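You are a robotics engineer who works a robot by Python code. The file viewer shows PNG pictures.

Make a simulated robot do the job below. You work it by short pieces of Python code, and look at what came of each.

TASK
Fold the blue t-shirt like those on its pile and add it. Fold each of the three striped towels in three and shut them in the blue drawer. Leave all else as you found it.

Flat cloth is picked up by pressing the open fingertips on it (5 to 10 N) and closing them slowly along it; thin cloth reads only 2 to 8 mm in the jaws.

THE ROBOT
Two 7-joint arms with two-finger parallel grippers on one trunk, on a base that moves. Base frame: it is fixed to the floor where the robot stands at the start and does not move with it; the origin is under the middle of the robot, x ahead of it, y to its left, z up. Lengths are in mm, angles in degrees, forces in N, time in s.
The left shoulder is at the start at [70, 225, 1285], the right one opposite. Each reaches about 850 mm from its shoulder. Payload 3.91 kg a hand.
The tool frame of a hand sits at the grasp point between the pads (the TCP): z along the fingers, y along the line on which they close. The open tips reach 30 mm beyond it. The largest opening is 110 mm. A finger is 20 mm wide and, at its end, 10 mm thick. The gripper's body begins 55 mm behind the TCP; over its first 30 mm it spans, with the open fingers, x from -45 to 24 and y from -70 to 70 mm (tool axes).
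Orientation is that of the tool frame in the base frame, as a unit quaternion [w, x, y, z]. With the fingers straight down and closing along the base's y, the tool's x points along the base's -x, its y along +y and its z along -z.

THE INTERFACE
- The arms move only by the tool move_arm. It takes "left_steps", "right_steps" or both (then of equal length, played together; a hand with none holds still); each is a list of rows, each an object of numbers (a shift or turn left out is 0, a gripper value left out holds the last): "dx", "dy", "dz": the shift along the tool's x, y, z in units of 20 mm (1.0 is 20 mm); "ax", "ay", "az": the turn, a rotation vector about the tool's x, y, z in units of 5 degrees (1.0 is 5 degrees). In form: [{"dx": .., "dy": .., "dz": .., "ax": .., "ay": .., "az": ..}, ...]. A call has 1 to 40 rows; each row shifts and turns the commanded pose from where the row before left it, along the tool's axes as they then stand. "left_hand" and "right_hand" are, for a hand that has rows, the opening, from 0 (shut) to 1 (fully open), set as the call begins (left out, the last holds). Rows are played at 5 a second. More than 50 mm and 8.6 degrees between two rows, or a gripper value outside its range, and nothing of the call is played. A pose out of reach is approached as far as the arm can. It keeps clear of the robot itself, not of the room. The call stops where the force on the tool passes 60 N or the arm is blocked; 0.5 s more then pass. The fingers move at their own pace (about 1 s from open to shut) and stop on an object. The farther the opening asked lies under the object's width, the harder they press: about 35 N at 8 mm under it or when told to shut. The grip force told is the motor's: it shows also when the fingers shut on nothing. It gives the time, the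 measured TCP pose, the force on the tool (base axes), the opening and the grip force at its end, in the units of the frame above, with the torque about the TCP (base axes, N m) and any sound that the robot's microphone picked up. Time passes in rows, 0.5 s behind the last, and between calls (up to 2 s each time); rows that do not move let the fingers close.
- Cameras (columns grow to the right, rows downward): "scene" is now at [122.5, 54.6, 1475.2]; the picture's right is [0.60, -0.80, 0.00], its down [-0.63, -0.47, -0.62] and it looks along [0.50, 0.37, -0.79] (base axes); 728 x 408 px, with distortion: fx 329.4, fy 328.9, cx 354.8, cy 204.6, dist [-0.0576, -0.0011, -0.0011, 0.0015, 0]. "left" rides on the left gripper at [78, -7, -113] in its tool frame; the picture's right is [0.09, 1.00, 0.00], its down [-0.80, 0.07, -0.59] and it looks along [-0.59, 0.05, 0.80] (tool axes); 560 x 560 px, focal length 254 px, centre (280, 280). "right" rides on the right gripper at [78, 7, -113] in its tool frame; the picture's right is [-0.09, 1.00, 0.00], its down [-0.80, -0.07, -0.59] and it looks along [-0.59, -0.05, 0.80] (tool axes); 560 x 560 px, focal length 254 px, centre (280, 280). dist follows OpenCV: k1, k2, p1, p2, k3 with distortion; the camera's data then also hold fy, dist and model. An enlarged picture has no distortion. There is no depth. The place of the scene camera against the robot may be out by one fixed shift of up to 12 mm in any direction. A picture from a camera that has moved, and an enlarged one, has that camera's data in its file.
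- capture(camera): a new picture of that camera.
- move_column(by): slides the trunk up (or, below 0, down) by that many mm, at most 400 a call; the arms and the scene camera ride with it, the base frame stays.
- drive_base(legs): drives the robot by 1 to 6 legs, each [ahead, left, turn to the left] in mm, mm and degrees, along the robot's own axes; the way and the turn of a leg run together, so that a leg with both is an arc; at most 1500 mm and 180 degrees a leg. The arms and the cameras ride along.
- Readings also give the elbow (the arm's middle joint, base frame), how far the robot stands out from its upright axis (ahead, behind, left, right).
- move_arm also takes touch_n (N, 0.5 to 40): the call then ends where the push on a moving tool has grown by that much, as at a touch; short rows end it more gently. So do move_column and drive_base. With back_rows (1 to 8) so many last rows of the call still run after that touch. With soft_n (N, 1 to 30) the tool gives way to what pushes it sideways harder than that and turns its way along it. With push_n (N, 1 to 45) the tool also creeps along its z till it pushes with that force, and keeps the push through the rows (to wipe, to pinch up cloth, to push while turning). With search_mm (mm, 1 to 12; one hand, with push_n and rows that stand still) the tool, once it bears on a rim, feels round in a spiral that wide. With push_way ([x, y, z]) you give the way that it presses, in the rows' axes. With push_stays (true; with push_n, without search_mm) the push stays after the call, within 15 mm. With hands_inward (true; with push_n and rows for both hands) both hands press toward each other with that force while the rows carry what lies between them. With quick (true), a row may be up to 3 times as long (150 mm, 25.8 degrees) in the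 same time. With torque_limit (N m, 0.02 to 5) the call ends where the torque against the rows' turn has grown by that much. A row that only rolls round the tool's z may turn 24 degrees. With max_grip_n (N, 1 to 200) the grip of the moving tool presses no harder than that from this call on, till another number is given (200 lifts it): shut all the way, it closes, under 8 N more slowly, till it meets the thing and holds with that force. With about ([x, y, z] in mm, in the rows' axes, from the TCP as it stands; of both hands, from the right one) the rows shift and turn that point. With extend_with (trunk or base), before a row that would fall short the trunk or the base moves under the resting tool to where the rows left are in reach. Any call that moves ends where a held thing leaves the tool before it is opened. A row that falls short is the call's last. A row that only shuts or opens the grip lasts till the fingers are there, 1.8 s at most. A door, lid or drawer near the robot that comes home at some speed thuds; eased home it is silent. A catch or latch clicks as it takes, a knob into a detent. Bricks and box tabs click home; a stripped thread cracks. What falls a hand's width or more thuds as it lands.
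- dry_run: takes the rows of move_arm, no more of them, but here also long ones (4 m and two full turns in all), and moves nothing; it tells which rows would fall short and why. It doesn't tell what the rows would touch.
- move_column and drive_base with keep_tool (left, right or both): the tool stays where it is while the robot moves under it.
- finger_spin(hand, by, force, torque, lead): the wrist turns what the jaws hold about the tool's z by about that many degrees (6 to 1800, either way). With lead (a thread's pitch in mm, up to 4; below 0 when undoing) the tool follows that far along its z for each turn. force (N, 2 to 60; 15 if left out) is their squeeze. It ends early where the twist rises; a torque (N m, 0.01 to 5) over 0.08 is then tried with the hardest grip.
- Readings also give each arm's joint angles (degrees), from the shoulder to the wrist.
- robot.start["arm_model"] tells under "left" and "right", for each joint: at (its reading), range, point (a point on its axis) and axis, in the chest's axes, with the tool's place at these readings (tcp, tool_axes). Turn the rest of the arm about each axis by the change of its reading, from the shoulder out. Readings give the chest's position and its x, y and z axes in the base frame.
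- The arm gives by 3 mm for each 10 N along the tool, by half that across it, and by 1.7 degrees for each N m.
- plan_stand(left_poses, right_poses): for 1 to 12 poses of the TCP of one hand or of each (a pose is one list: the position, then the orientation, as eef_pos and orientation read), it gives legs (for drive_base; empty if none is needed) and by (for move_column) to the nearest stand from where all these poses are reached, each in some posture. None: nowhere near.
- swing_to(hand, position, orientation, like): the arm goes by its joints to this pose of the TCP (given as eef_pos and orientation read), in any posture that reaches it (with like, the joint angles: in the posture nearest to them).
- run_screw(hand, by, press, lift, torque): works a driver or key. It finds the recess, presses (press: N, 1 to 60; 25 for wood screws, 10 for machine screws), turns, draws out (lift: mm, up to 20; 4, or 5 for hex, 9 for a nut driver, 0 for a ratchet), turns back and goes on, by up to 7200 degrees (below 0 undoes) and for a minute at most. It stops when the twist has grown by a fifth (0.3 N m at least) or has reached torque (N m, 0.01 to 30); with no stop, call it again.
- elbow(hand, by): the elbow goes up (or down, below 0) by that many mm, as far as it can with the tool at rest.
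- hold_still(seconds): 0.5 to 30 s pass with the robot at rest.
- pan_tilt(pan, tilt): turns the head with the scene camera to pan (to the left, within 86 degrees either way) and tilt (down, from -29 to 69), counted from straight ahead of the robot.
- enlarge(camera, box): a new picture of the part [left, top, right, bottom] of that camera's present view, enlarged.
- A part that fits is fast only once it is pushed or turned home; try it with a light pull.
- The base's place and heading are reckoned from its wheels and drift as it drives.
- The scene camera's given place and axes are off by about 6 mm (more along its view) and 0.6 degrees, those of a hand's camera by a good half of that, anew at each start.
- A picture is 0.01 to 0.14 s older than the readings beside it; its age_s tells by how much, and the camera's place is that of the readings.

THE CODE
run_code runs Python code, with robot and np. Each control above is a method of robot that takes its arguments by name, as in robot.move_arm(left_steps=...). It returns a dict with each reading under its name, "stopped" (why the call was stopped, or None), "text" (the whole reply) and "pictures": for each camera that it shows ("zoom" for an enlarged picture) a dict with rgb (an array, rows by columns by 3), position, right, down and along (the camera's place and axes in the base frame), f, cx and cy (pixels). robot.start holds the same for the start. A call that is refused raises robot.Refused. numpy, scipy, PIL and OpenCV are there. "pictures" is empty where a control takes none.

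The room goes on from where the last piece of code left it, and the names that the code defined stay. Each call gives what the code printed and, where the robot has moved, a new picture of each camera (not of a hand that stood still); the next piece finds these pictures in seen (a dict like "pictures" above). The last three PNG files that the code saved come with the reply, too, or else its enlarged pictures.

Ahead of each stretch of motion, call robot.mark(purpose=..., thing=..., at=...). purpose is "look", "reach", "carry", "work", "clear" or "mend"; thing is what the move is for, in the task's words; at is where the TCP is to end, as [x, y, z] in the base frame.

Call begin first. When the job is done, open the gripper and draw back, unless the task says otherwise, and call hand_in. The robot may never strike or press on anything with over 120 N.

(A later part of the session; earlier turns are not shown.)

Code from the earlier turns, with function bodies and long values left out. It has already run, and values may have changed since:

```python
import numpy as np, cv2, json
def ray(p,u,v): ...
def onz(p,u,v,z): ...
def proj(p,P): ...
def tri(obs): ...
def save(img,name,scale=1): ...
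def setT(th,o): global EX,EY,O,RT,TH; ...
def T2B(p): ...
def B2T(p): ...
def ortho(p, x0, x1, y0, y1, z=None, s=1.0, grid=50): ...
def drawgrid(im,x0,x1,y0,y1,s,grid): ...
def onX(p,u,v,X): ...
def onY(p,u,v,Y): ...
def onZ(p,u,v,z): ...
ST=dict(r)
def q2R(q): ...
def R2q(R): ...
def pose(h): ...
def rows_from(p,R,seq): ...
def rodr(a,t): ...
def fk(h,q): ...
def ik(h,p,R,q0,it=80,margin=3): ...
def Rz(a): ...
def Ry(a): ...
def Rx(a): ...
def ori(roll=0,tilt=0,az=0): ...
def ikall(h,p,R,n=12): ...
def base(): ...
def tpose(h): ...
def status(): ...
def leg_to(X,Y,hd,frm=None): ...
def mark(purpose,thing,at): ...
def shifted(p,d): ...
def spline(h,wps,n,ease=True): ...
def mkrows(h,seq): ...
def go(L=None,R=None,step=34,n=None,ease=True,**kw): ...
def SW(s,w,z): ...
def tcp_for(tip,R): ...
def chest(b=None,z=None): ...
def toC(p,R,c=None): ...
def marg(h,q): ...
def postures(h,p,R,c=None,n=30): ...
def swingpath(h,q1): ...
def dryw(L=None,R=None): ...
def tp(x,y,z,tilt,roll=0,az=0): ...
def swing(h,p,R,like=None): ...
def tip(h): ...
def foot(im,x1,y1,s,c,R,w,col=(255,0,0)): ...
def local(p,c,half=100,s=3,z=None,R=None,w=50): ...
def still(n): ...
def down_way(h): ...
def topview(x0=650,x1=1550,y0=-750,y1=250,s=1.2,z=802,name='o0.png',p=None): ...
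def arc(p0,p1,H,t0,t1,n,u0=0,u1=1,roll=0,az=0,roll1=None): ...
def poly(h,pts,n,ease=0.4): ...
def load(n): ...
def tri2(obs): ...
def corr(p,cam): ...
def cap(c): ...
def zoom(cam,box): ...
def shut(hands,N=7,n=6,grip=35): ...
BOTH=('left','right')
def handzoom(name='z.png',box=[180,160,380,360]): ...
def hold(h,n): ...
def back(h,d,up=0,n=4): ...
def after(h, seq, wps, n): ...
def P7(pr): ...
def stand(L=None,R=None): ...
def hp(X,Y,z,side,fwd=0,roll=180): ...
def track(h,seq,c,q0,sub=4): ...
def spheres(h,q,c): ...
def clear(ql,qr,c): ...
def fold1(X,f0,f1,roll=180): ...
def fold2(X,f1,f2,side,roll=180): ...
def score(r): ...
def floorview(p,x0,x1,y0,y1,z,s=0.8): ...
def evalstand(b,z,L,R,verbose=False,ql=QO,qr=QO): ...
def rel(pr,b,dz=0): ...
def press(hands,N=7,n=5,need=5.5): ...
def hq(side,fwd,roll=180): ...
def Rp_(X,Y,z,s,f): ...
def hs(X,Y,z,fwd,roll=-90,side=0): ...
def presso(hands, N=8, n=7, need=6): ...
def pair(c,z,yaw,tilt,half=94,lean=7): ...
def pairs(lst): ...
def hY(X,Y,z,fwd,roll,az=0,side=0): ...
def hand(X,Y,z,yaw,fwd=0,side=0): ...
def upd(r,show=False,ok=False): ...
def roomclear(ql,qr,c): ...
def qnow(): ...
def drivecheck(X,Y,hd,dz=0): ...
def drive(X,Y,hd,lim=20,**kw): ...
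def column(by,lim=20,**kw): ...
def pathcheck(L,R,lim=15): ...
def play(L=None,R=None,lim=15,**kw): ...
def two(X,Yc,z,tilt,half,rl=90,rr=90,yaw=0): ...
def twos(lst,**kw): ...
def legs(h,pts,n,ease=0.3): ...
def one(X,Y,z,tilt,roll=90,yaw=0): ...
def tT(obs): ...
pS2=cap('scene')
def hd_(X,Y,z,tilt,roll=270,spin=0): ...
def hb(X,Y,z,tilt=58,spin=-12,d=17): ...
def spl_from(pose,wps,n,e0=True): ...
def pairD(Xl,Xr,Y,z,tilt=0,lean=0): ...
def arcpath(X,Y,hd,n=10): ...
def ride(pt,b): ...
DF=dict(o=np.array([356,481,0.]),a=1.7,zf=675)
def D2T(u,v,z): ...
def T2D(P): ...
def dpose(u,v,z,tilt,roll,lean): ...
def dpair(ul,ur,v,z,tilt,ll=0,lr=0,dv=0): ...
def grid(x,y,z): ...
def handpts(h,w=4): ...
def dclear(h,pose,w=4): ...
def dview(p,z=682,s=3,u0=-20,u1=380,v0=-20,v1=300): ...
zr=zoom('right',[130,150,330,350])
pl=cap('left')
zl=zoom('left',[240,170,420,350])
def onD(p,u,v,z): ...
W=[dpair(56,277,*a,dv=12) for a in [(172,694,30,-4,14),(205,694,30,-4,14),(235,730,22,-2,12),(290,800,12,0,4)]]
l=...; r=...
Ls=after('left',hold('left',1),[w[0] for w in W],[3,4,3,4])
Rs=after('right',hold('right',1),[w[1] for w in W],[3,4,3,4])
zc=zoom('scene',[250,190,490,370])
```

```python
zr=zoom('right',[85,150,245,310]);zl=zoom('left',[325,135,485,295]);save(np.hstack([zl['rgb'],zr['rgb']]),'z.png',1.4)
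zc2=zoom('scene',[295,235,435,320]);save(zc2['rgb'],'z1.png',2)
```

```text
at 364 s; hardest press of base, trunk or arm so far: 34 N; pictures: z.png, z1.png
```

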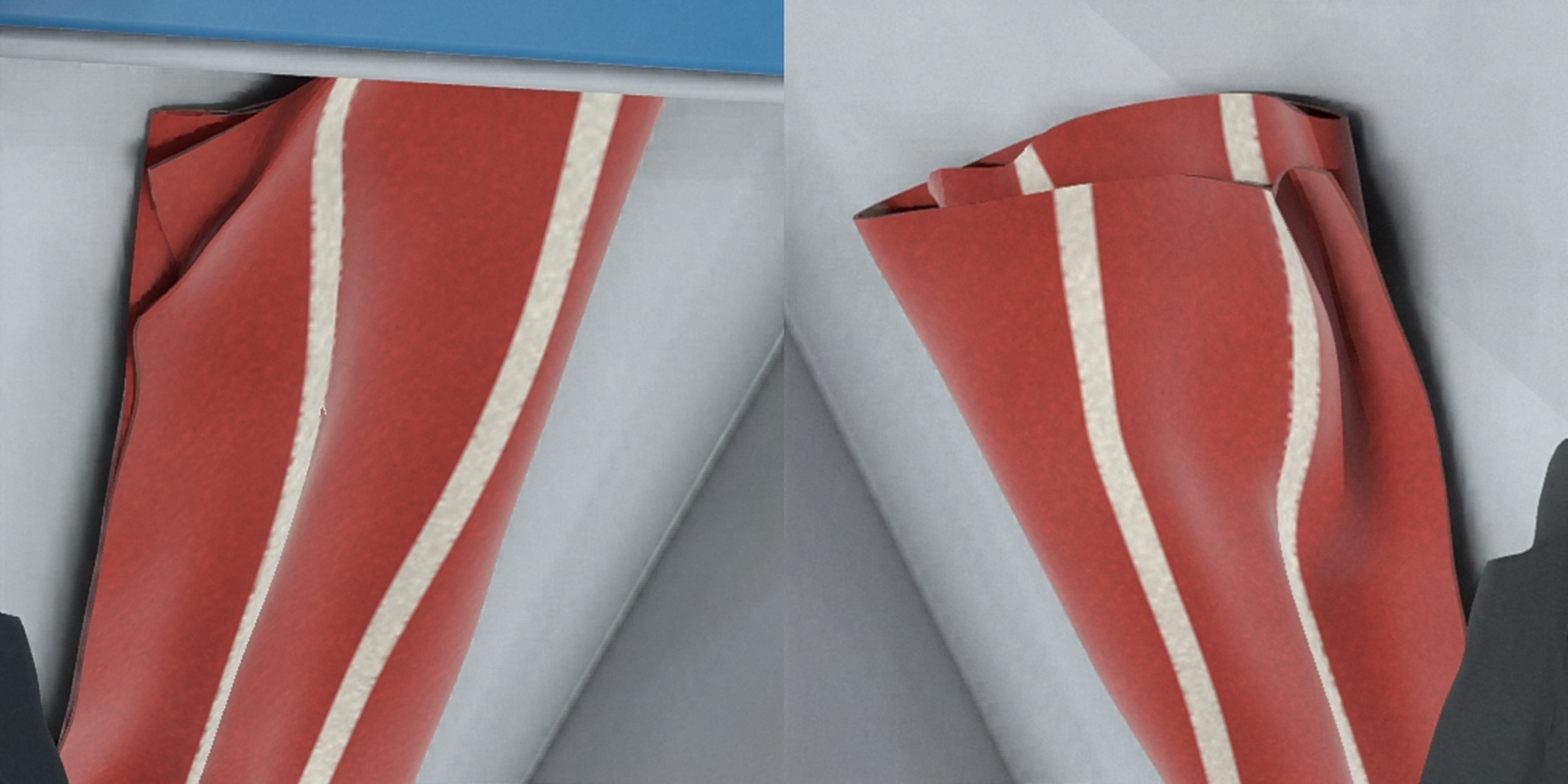

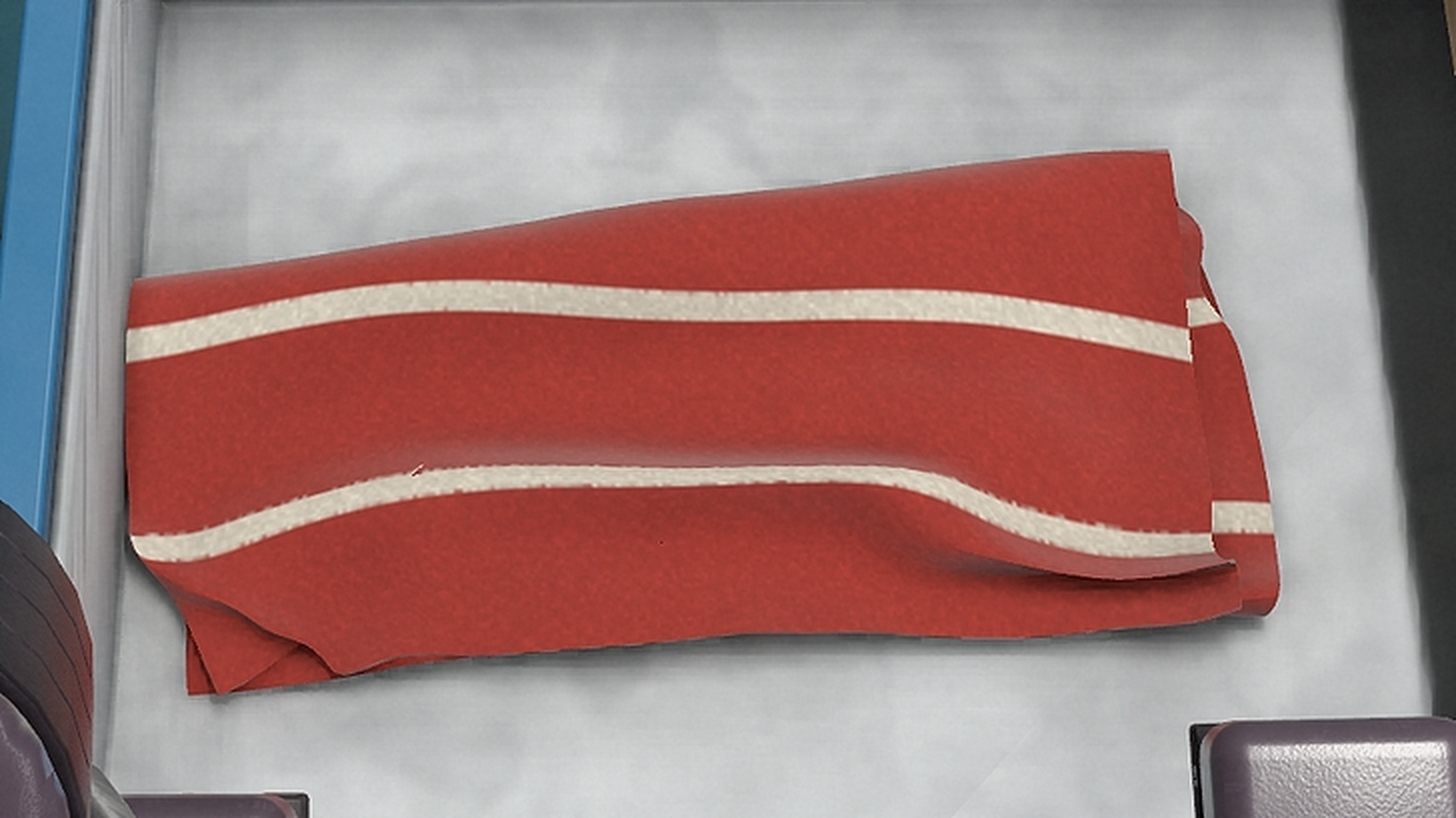

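```python
from scipy import ndimage as ndi
def stripemask(p):
    im=p['rgb'].astype(float);r,g,b=im[...,0],im[...,1],im[...,2]
    red=(r>1.6*g)&(r>60);reg=ndi.binary_closing(red,iterations=22);reg=ndi.binary_fill_holes(reg)
    return (reg&~red&(g>120)).astype(np.float32),reg.astype(np.float32)
cams=[zl,zr,zc2];M=[stripemask(c) for c in cams]
ims=[]
for u in(50,100,150,200,250,285):
    vs=np.arange(40,230,0.5);zs=np.arange(740,670,-0.5);V,Z=np.meshgrid(vs,zs)
    P=DF['o']+np.c_[np.full(V.size,u),-V.ravel(),Z.ravel()]@Rz(DF['a']).T
    im=np.zeros(V.shape+(3,),np.uint8)
    for k,(c,m) in enumerate(zip(cams,M)):
        uv=proj(c,T2B(P)).astype(np.float32);mx,my=uv[:,0].reshape(V.shape),uv[:,1].reshape(V.shape)
        im[...,k]=(cv2.remap(m[0],mx,my,cv2.INTER_LINEAR)*170+cv2.remap(m[1],mx,my,cv2.INTER_LINEAR)*80).clip(0,255)
    for v in range(50,230,50):cv2.line(im,(int((v-40)*2),0),(int((v-40)*2),140),(255,255,255),1)
    for z in(675,700,725):cv2.line(im,(0,int((740-z)*2)),(380,int((740-z)*2)),(255,255,255),1)
    cv2.putText(im,'u%d'%u,(2,12),0,0.45,(255,255,0),1);ims.append(im)
save(np.vstack([np.hstack(ims[:2]),np.hstack(ims[2:4]),np.hstack(ims[4:])]),'o0.png',2)
```

```text
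at 364 s; hardest press of base, trunk or arm so far: 34 N; pictures: o0.png
```

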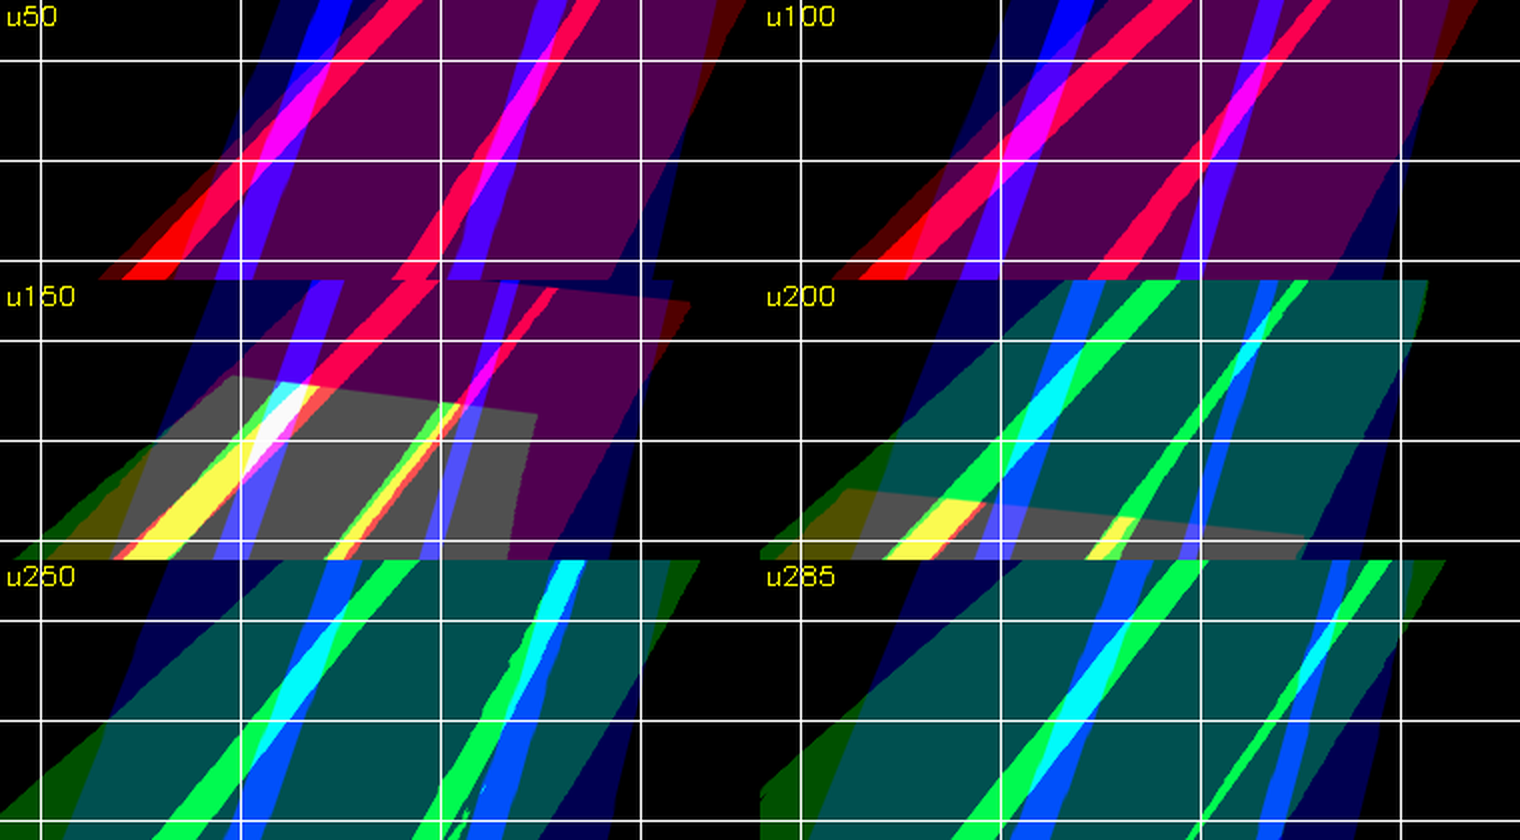

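```python
W=[dpair(75,245,*a,dv=7) for a in [(185,765,8,0,6),(163,722,2,0,6),(163,690,0,0,6)]]
for l,r in W: print(dclear('left',l,45),dclear('right',r,45))
mark('mend','red striped towel',W[-1][0][0])
go([w[0] for w in W],[w[1] for w in W],n=9,lg=0.38,rg=0.38,show=False)
press(BOTH,6,5,4.5)
zc=zoom('scene',[250,190,490,370]);save(dview(zc,685,3,v1=260),'o0.png')
handzoom('z.png',[130,110,430,410])
```

```text
{} {}
{} {}
{'floor': 15} {'table': 38, 'floor': 14}
press [4.1, 2.1] [array([435.4, 313.1, 687.4]), array([604.7, 325.1, 686.7])]
press [4.9, 4.6] [array([435.5, 313.3, 686.4]), array([605.2, 325.6, 684.1])]
at 369 s; hardest press of base, trunk or arm so far: 34 N; pictures: scene, right, left, o0.png, z.png
```

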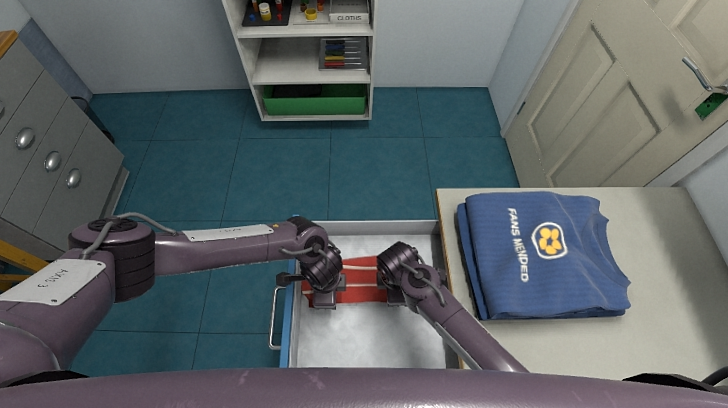

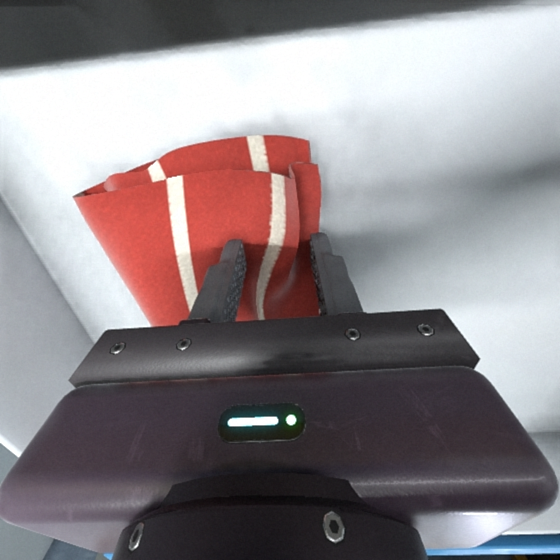

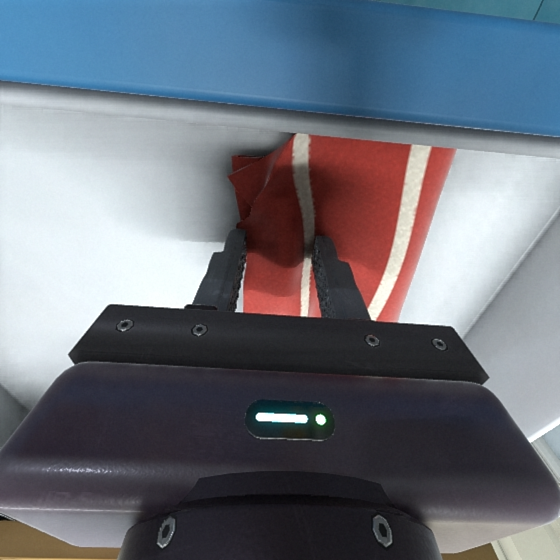

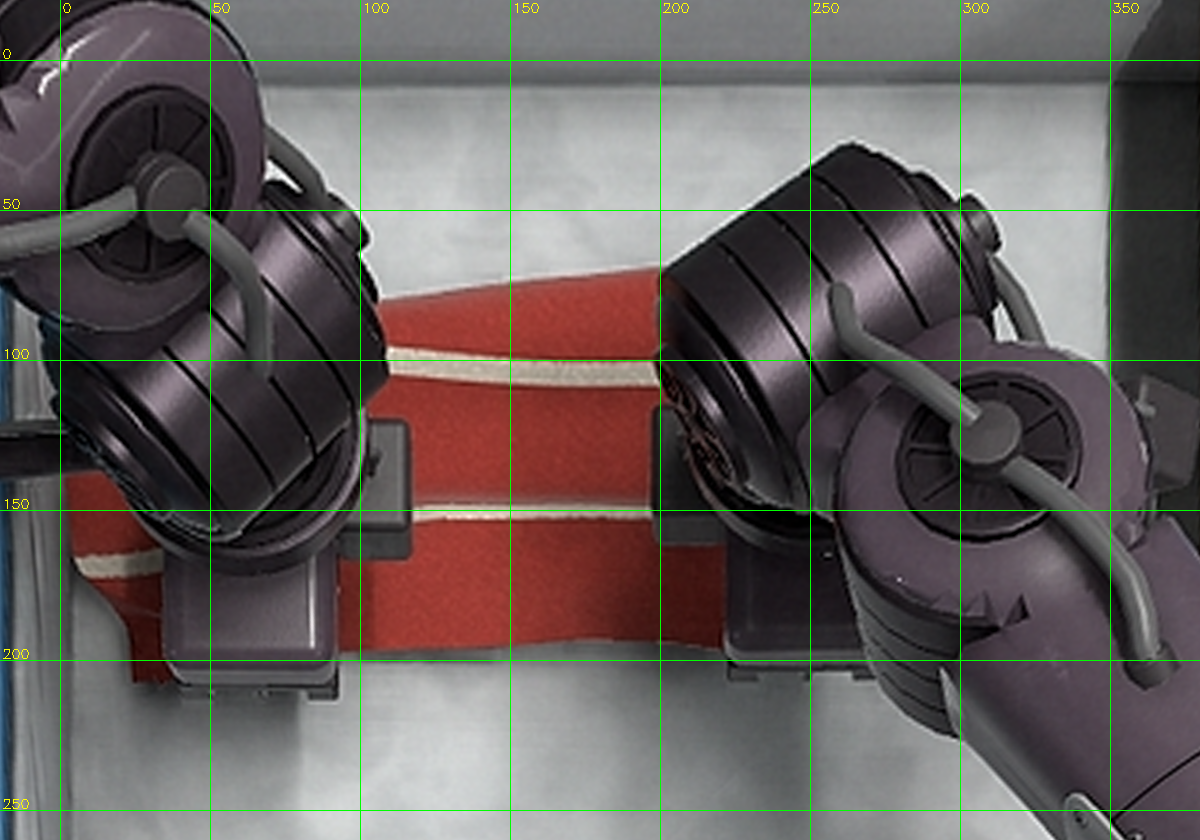

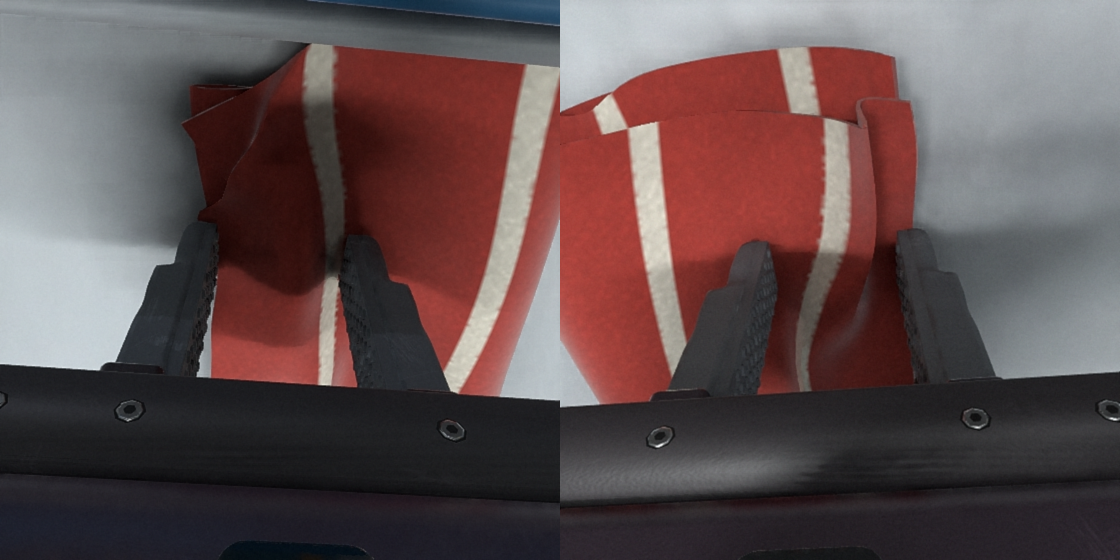

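```python
mark('mend','red striped towel',tpose('left')[0])
upd(robot.move_arm(left_steps=still(5),right_steps=still(5),left_hand=0.64,right_hand=0.62,push_n=5,push_way=down_way('left')),True)
zc=zoom('scene',[250,190,490,370]);save(dview(zc,685,3,v1=260),'o0.png')
handzoom('z.png',[110,90,450,430])
```

```text
t 370.6 base(T) [512.5 -27.6  91.3] chest z 1343.6 head [0.0, 59.9]
  left [435.5 313.4 714.7] z [-0.0, -0.0, -1.0] x [-1.0, -0.03, 0.0] w 70.0 gf 0.0 F [0.1 0.7 3.2] q [44, 19, -98, 71, -51, -33, 44] elb [ 199.  231. 1133.]
  right [601.7 325.3 713.9] z [0.1, 0.01, -1.0] x [0.99, 0.03, 0.1] w 67.6 gf 0.1 F [-0.1 -1.9  4.9] q [-4, 8, -33, 78, 0, -73, -56] elb [ 765.   44. 1045.]
at 371 s; hardest press of base, trunk or arm so far: 34 N; pictures: scene, right, left, o0.png, z.png
```

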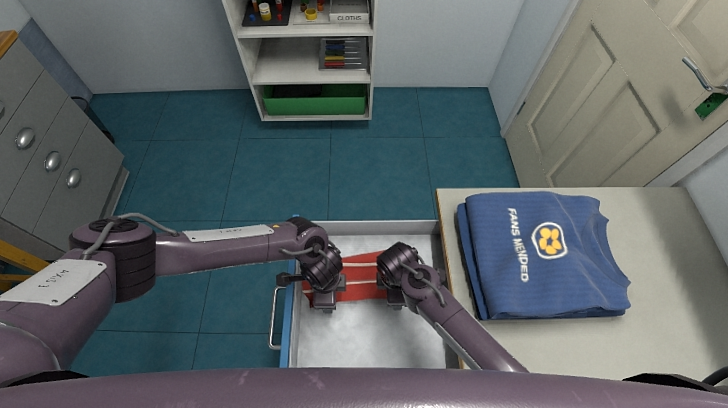

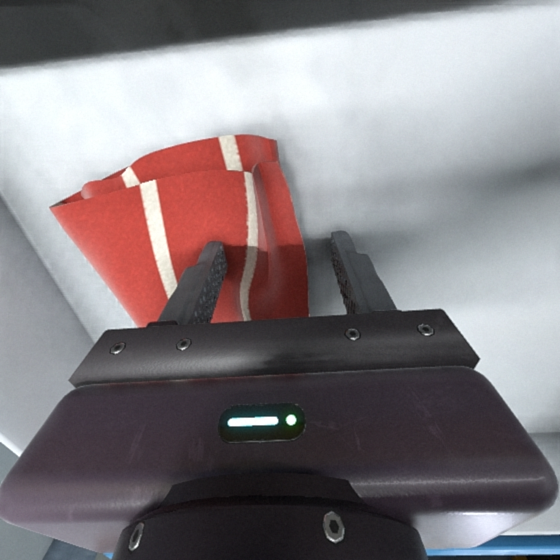

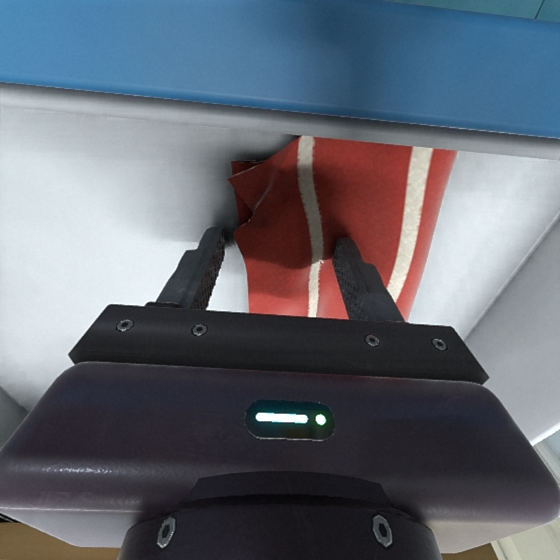

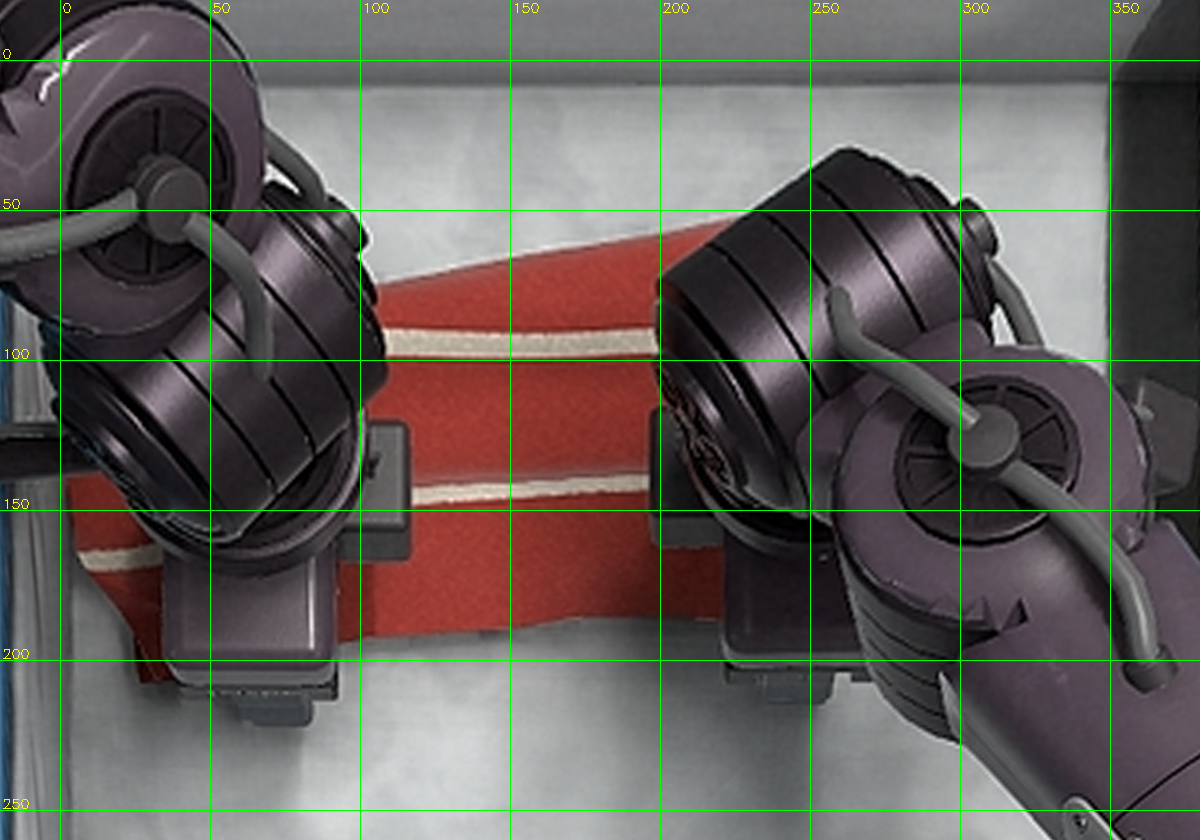

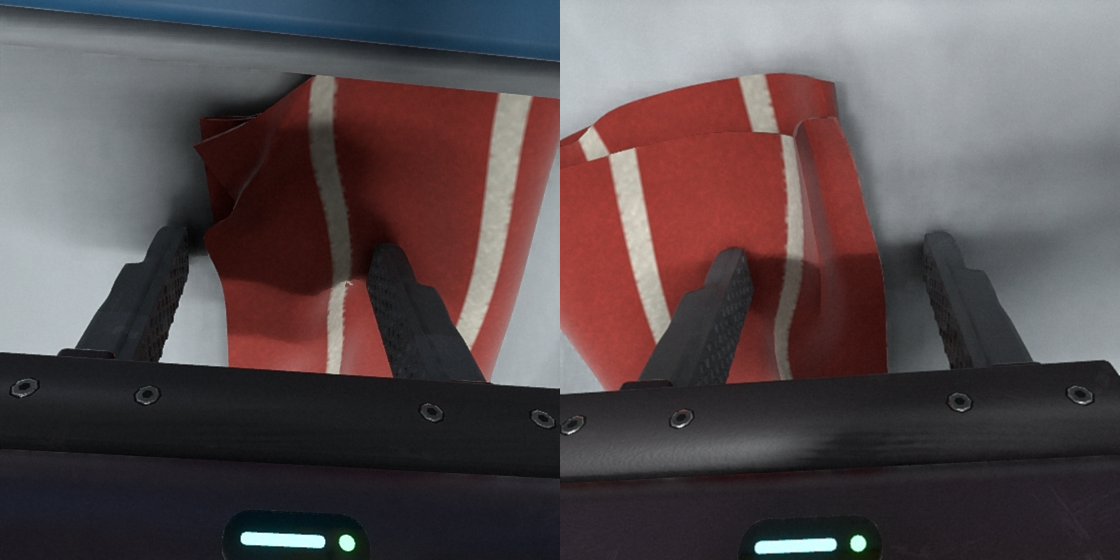

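```python
pL_,RL_=tpose('left');pR_,RR_=tpose('right');ev=Rz(DF['a'])@np.array([0,1.,0]);eu=Rz(DF['a'])@np.array([1.,0,0])
n=10
Ls=hold('left',2)+[(pL_+(ev*72+eu*5)*k/n,RL_) for k in range(1,n+1)];Rs=hold('right',2)+[(pR_+(ev*36+eu*5)*k/n,RR_) for k in range(1,n+1)]
print(dclear('left',Ls[-1],70),dclear('right',Rs[-1],70))
mark('carry','red striped towel',Ls[-1][0])
play(Ls,Rs,push_n=6,push_way=down_way('left'))
zc=zoom('scene',[250,190,490,370]);save(dview(zc,690,3,v1=260),'o0.png')
handzoom('z.png',[70,70,490,490])
```

```text
{'far': 26, 'floor': 10} {'table': 30, 'pile': 36, 'floor': 8}
t 373.5 base(T) [512.5 -27.6  91.3] chest z 1343.6 head [0.0, 59.9]
  left [438.3 386.7 712.8] z [-0.0, -0.0, -1.0] x [-1.0, -0.03, 0.0] w 69.9 gf 0.0 F [-1.2  0.1  5.1] q [47, 11, -96, 54, -52, -25, 37] elb [ 238.  251. 1139.]
  right [606.2 361.5 713.7] z [0.1, 0.01, -1.0] x [0.99, 0.03, 0.1] w 67.6 gf 0.1 F [-1.  -4.5  4.4] q [1, 6, -30, 72, -3, -73, -57] elb [ 753.   70. 1045.]
at 374 s; hardest press of base, trunk or arm so far: 34 N; pictures: scene, right, left, o0.png, z.png
```

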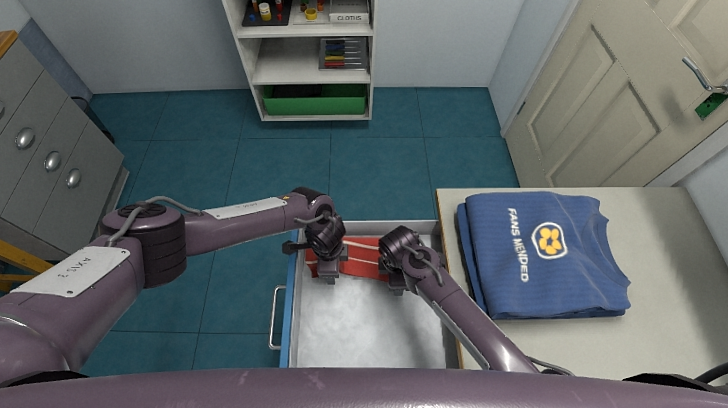

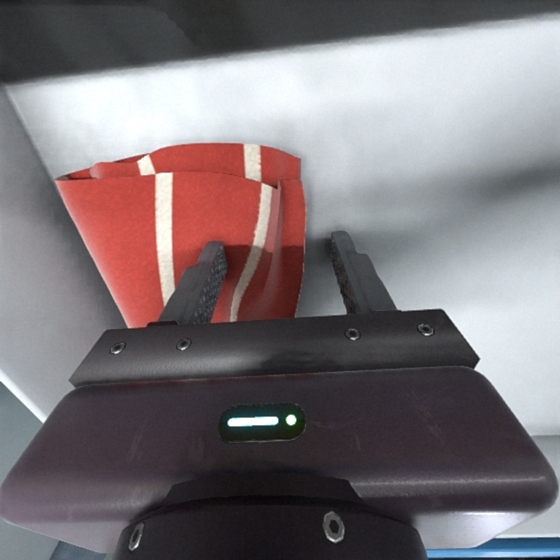

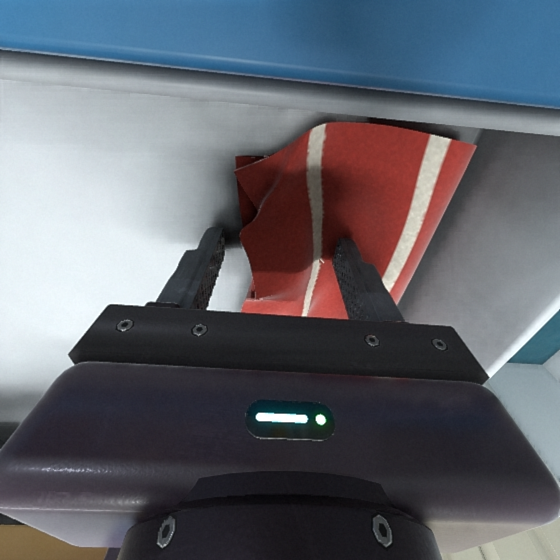

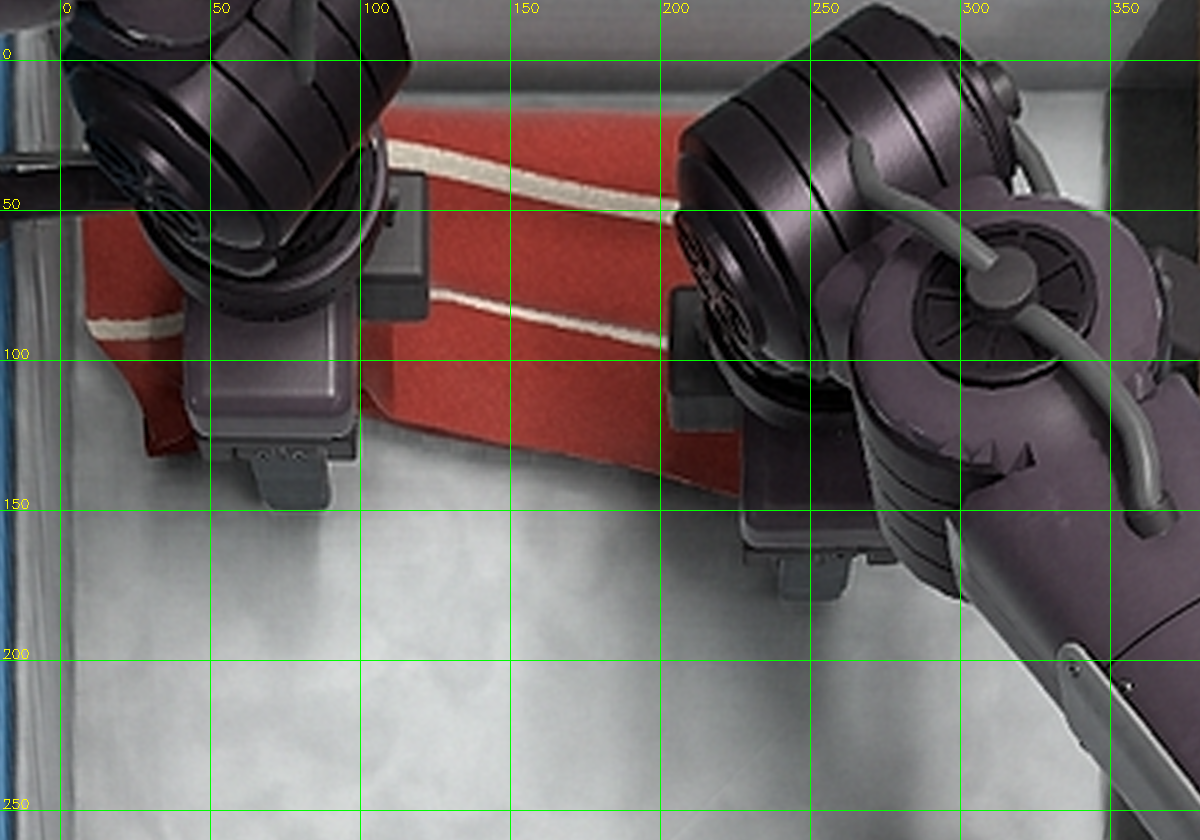

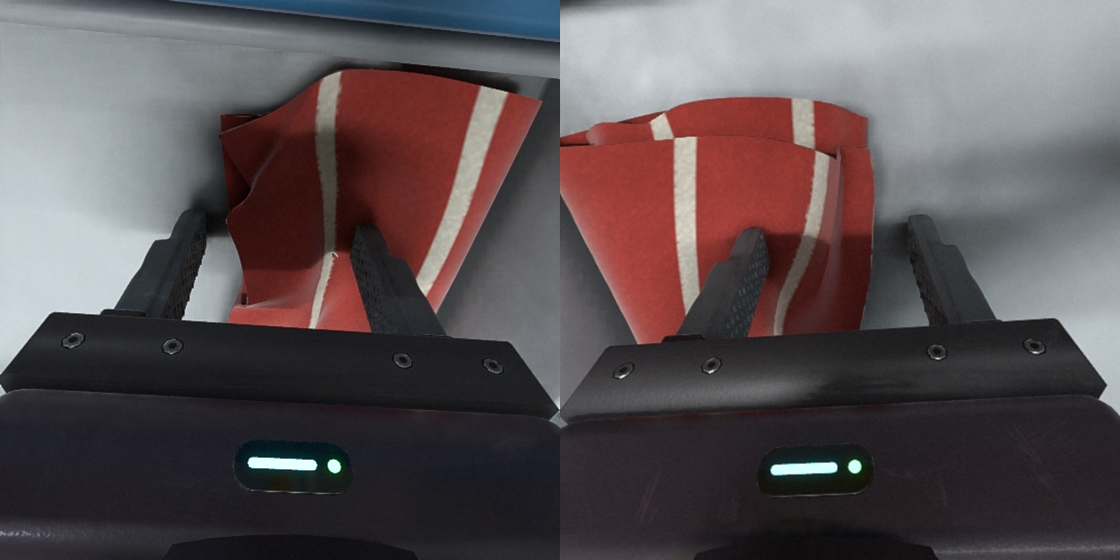

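```python
mark('clear','red striped towel',dpair(70,260,270,830,10,0,0)[0][0])
a=[(pL_+ev*72+eu*5+[0,0,40],RL_),dpair(70,260,270,830,10,0,0)[0]];b=[(pR_+ev*36+eu*5+[0,0,40],RR_),dpair(70,260,270,830,10,0,0)[1]]
go(a,b,n=8,lg=0.4,rg=0.4)
zc=zoom('scene',[290,215,440,305]);save(dview(zc,690,3.5,v1=200),'o0.png')
zr=zoom('right',[40,120,260,340]);zl=zoom('left',[320,110,540,330]);save(np.hstack([zl['rgb'],zr['rgb']]),'z.png',1.4)
```

```text
t 376.2 base(T) [512.5 -27.6  91.3] chest z 1344.3 head [0.0, 59.9]
  left [434.8 206.7 858.8] z [-0.0, 0.17, -0.98] x [-1.0, -0.03, -0.0] w 43.9 gf 0.0 F [-0.5  2.6  3.4] q [43, 31, -97, 116, -75, -59, 80] elb [ 142.  214. 1148.]
  right [624.6 214.2 858.6] z [0.0, 0.17, -0.99] x [1.0, 0.03, 0.01] w 43.6 gf 0.0 F [-0.5 -0.3 -0.6] q [-26, 35, -40, 125, 4, -77, -43] elb [ 896.  -48. 1110.]
at 376 s; hardest press of base, trunk or arm so far: 34 N; pictures: scene, right, left, o0.png, z.png
```

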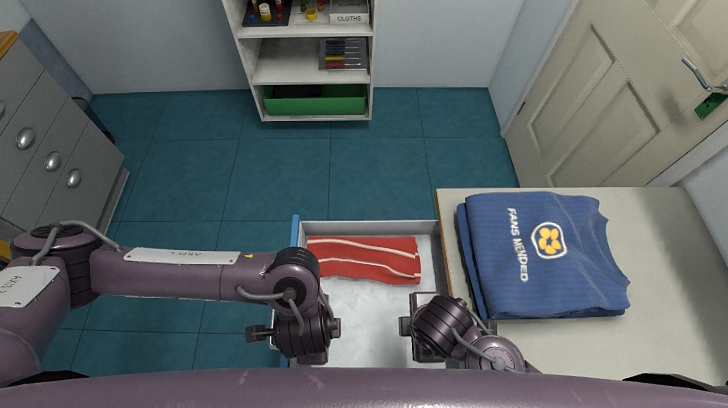

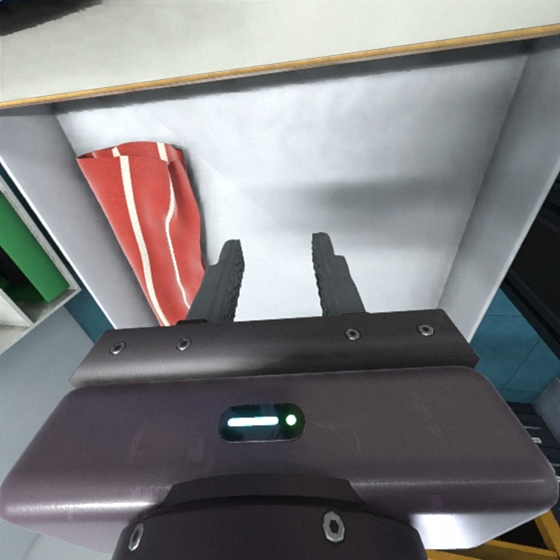

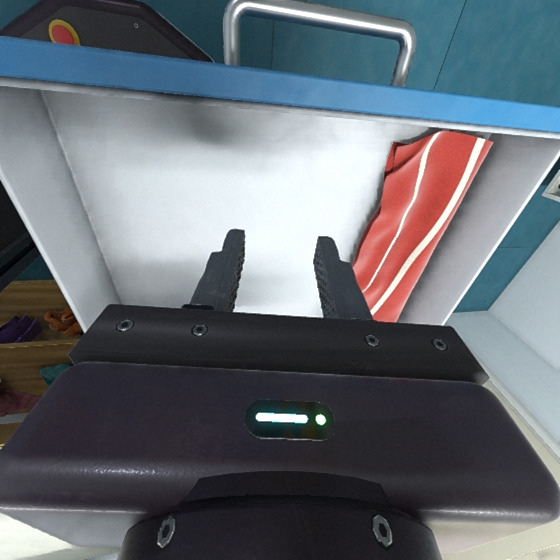

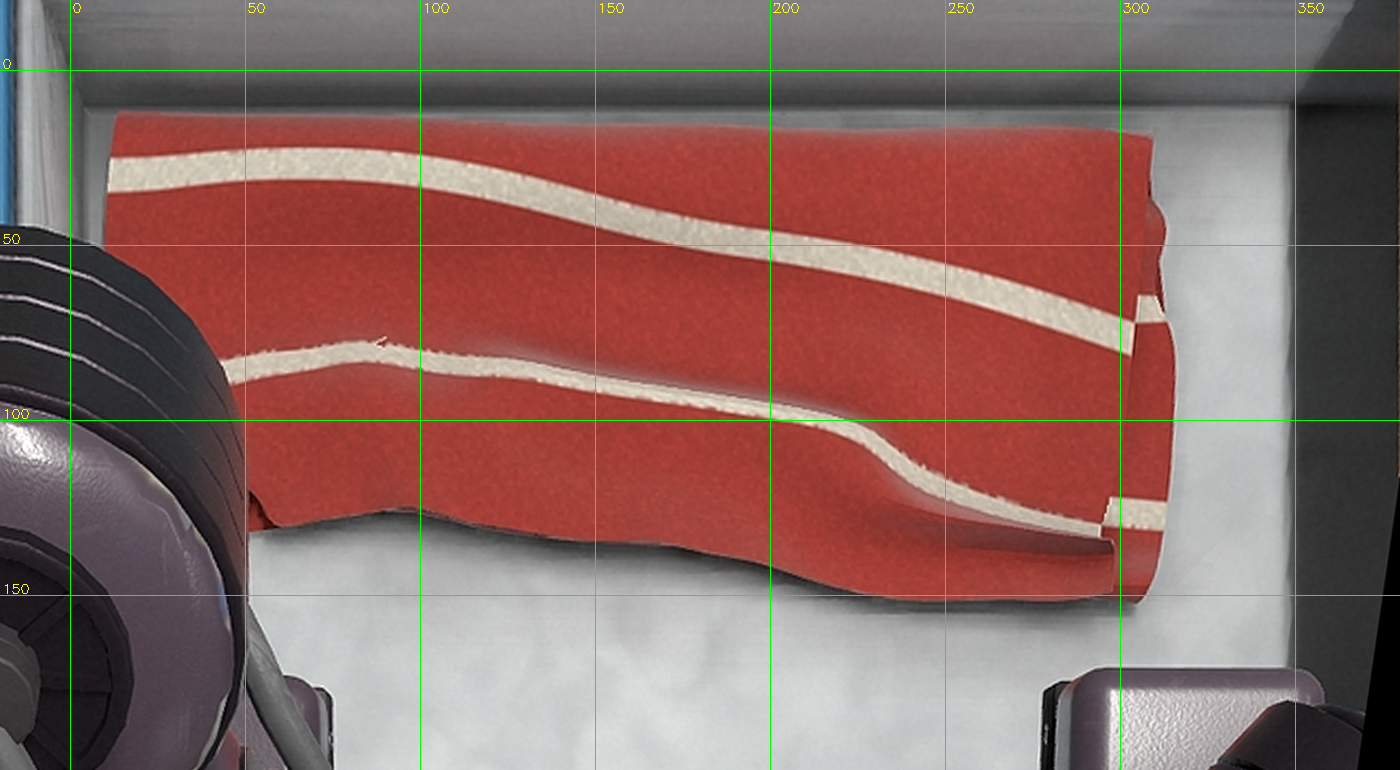

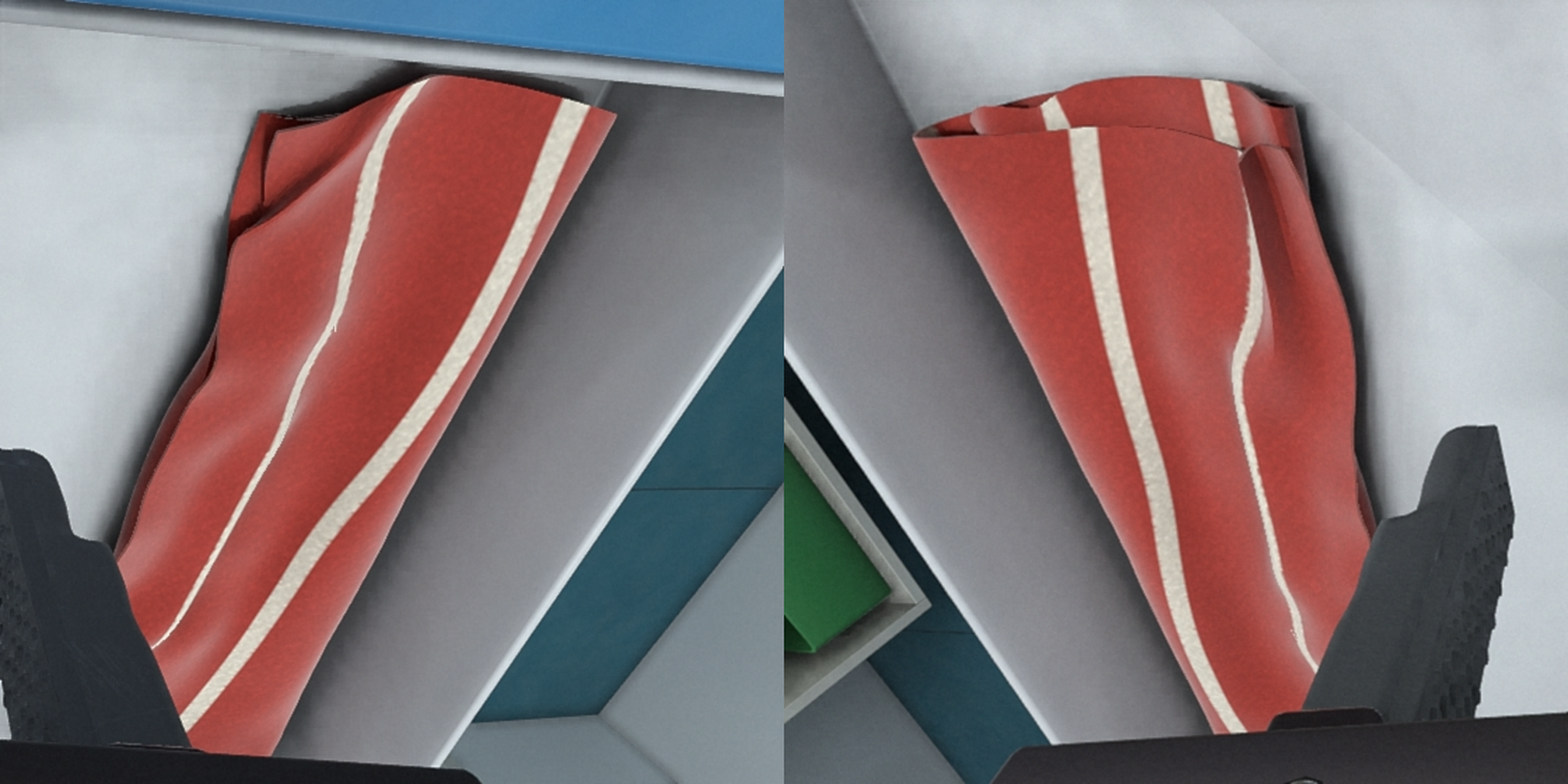

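```python
ql,qr=qnow()
def P_(X,Y,z,roll,tilt=0,az=0):
    R=ori(roll,tilt,az);return (tcp_for([X,Y,z],R),R)
def here(h,b,z):
    b0=base();p,R=tpose(h);Rr=Rz(b[2]-b0[2]);return (Rr@(p-[b0[0],b0[1],0])+[b[0],b[1],z-ST['chest position'][2]],Rr@R)
for b in [(600,-450,-40),(560,-450,-45),(600,-420,-50),(620,-400,-55),(580,-430,-60),(620,-480,-30),(620,-380,-65)]:
  for z in(1344,1388):
    L=[here('left',b,z),P_(985,-765,870,172),P_(985,-765,803,172),P_(1020,-640,860,185)]
    R=[here('right',b,z),P_(815,-742,870,-8),P_(815,-742,803,-8),P_(790,-690,860,5)]
    print(b,z,evalstand(b,z,L,R,ql=ql,qr=qr))
topview(720,1420,-1000,-650,s=2,z=805,p=pS2)
```

```text
(600, -450, -40) 1344 [0, 0, 10, 14, 72, -10, 134, 266, 77]
(600, -450, -40) 1388 [0, 0, 10, 20, 71, -10, 134, 281, 71]
(560, -450, -45) 1344 [0, 0, 10, 14, 72, -10, 134, 286, 74]
(560, -450, -45) 1388 [0, 0, 10, 20, 72, -10, 134, 286, 68]
(600, -420, -50) 1344 [0, 0, 10, 14, 72, -14, 134, 244, 61]
(600, -420, -50) 1388 [0, 0, 10, 20, 72, -10, 134, 256, 51]
(620, -400, -55) 1344 [0, 0, 10, 14, 72, -13, 134, 218, 58]
(620, -400, -55) 1388 [0, 0, 10, 20, 72, -10, 134, 230, 44]
(580, -430, -60) 1344 [0, 0, 10, 15, 72, -16, 134, 241, 41]
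(580, -430, -60) 1388 [0, 0, 10, 16, 72, -17, 134, 250, 28]
(620, -480, -30) 1344 [0, 0, 8, 17, 71, -10, 105, 277, 95]
(620, -480, -30) 1388 [0, 0, 10, 20, 71, -10, 105, 286, 90]
(620, -380, -65) 1344 [0, 0, 10, 15, 72, -13, 134, 203, 45]
(620, -380, -65) 1388 [0, 0, 10, 16, 72, -14, 134, 214, 29]
at 376 s; hardest press of base, trunk or arm so far: 34 N; pictures: o0.png
```

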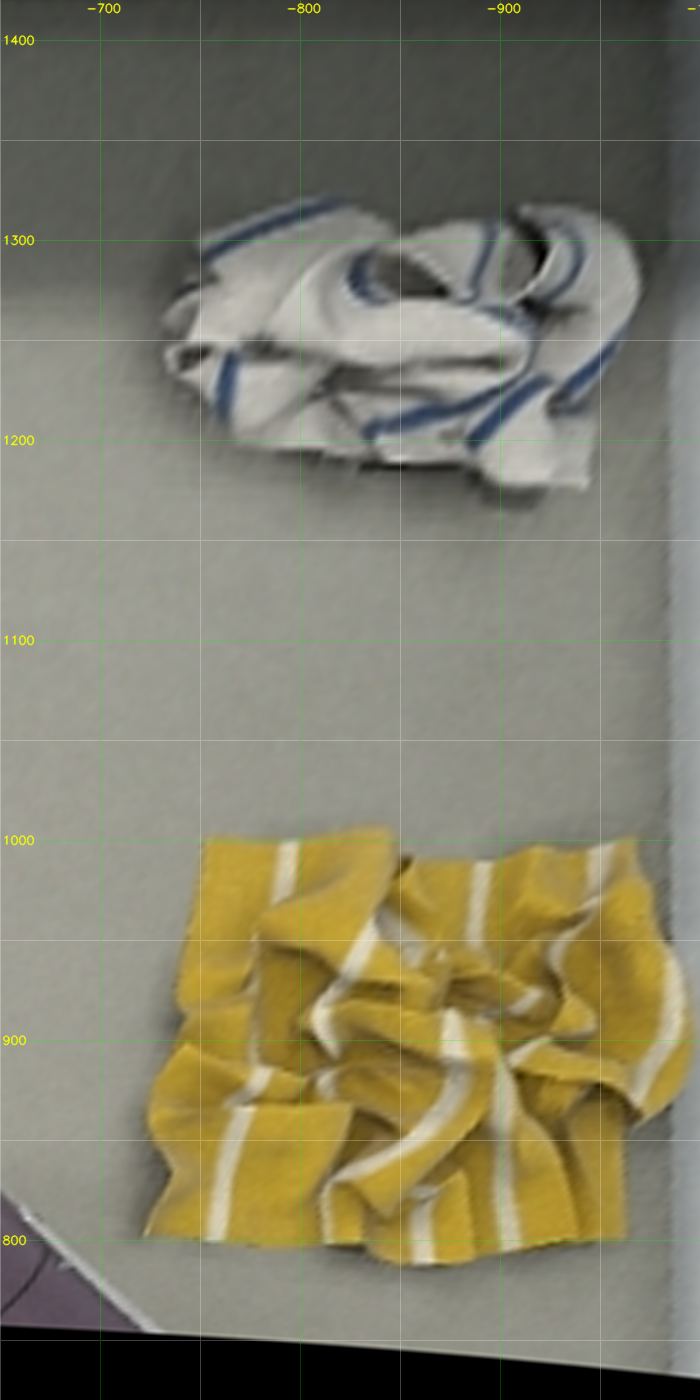

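```python
def drive2(stands,lim=20):
    b=base();lg=[];worst=[]
    for s in stands:
        l=leg_to(*s,frm=b);lg.append(l);x=np.array(b,float)
        for k in range(21):
            ch=chest(x,ST['chest position'][2]);mast=[np.array([x[0],x[1],0])+Rz(x[2])@np.array([a,c,0]) for a in(-61,-230) for c in(-95,95)]
            dd=min(np.hypot(max(310-m[0],0),max(10-m[1],0)) for m in mast)
            worst.append(list(roomclear(*qnow(),ch))+[718-max(m[0] for m in mast),dd,1000-260-x[0],min(np.hypot(x[0]-280,x[1]+735),np.hypot(x[0]-150,x[1]+760))-300])
            x=x+np.r_[(Rz(x[2]+l[2]/40)@np.array([l[0],l[1],0]))[:2]/20,l[2]/20]
        b=s
    m=np.array(worst).min(0);print('clearance wall,back,shelf,mast-table,mast-drawer,base-shelves,dumbbell',m.round())
    if m.min()<lim: raise RuntimeError('too close')
    return upd(robot.drive_base(legs=lg),True)
mark('reach','yellow striped towel',[837,-523,859])
drive2([(515,-230,22),(590,-450,-38)])
zy=zoom('scene',[250,120,490,330]);save(zy['rgb'],'z.png',2)
```

```text
clearance wall,back,shelf,mast-table,mast-drawer,base-shelves,dumbbell [169. 329. 174. 105.  96. 146. 121.]
t 382.5 base(T) [ 568.8 -460.5  -41.5] chest z 1344.3 head [0.0, 59.9]
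  left [ 792.7 -564.5  858.6] z [0.13, -0.12, -0.98] x [0.66, 0.75, -0.0] w 43.9 gf 0.1 F [ 1.8 -1.   2.1] q [43, 31, -97, 116, -75, -59, 81] elb [ 997. -356. 1148.]
  right [ 669.1 -708.4  858.7] z [0.12, -0.11, -0.99] x [-0.66, -0.75, 0.0] w 43.6 gf 0.0 F [ 0.4  2.1 -0.1] q [-26, 35, -40, 125, 4, -77, -43] elb [ 292. -729. 1110.]
at 383 s; hardest press of base, trunk or arm so far: 34 N; pictures: scene, right, left, z.png
```

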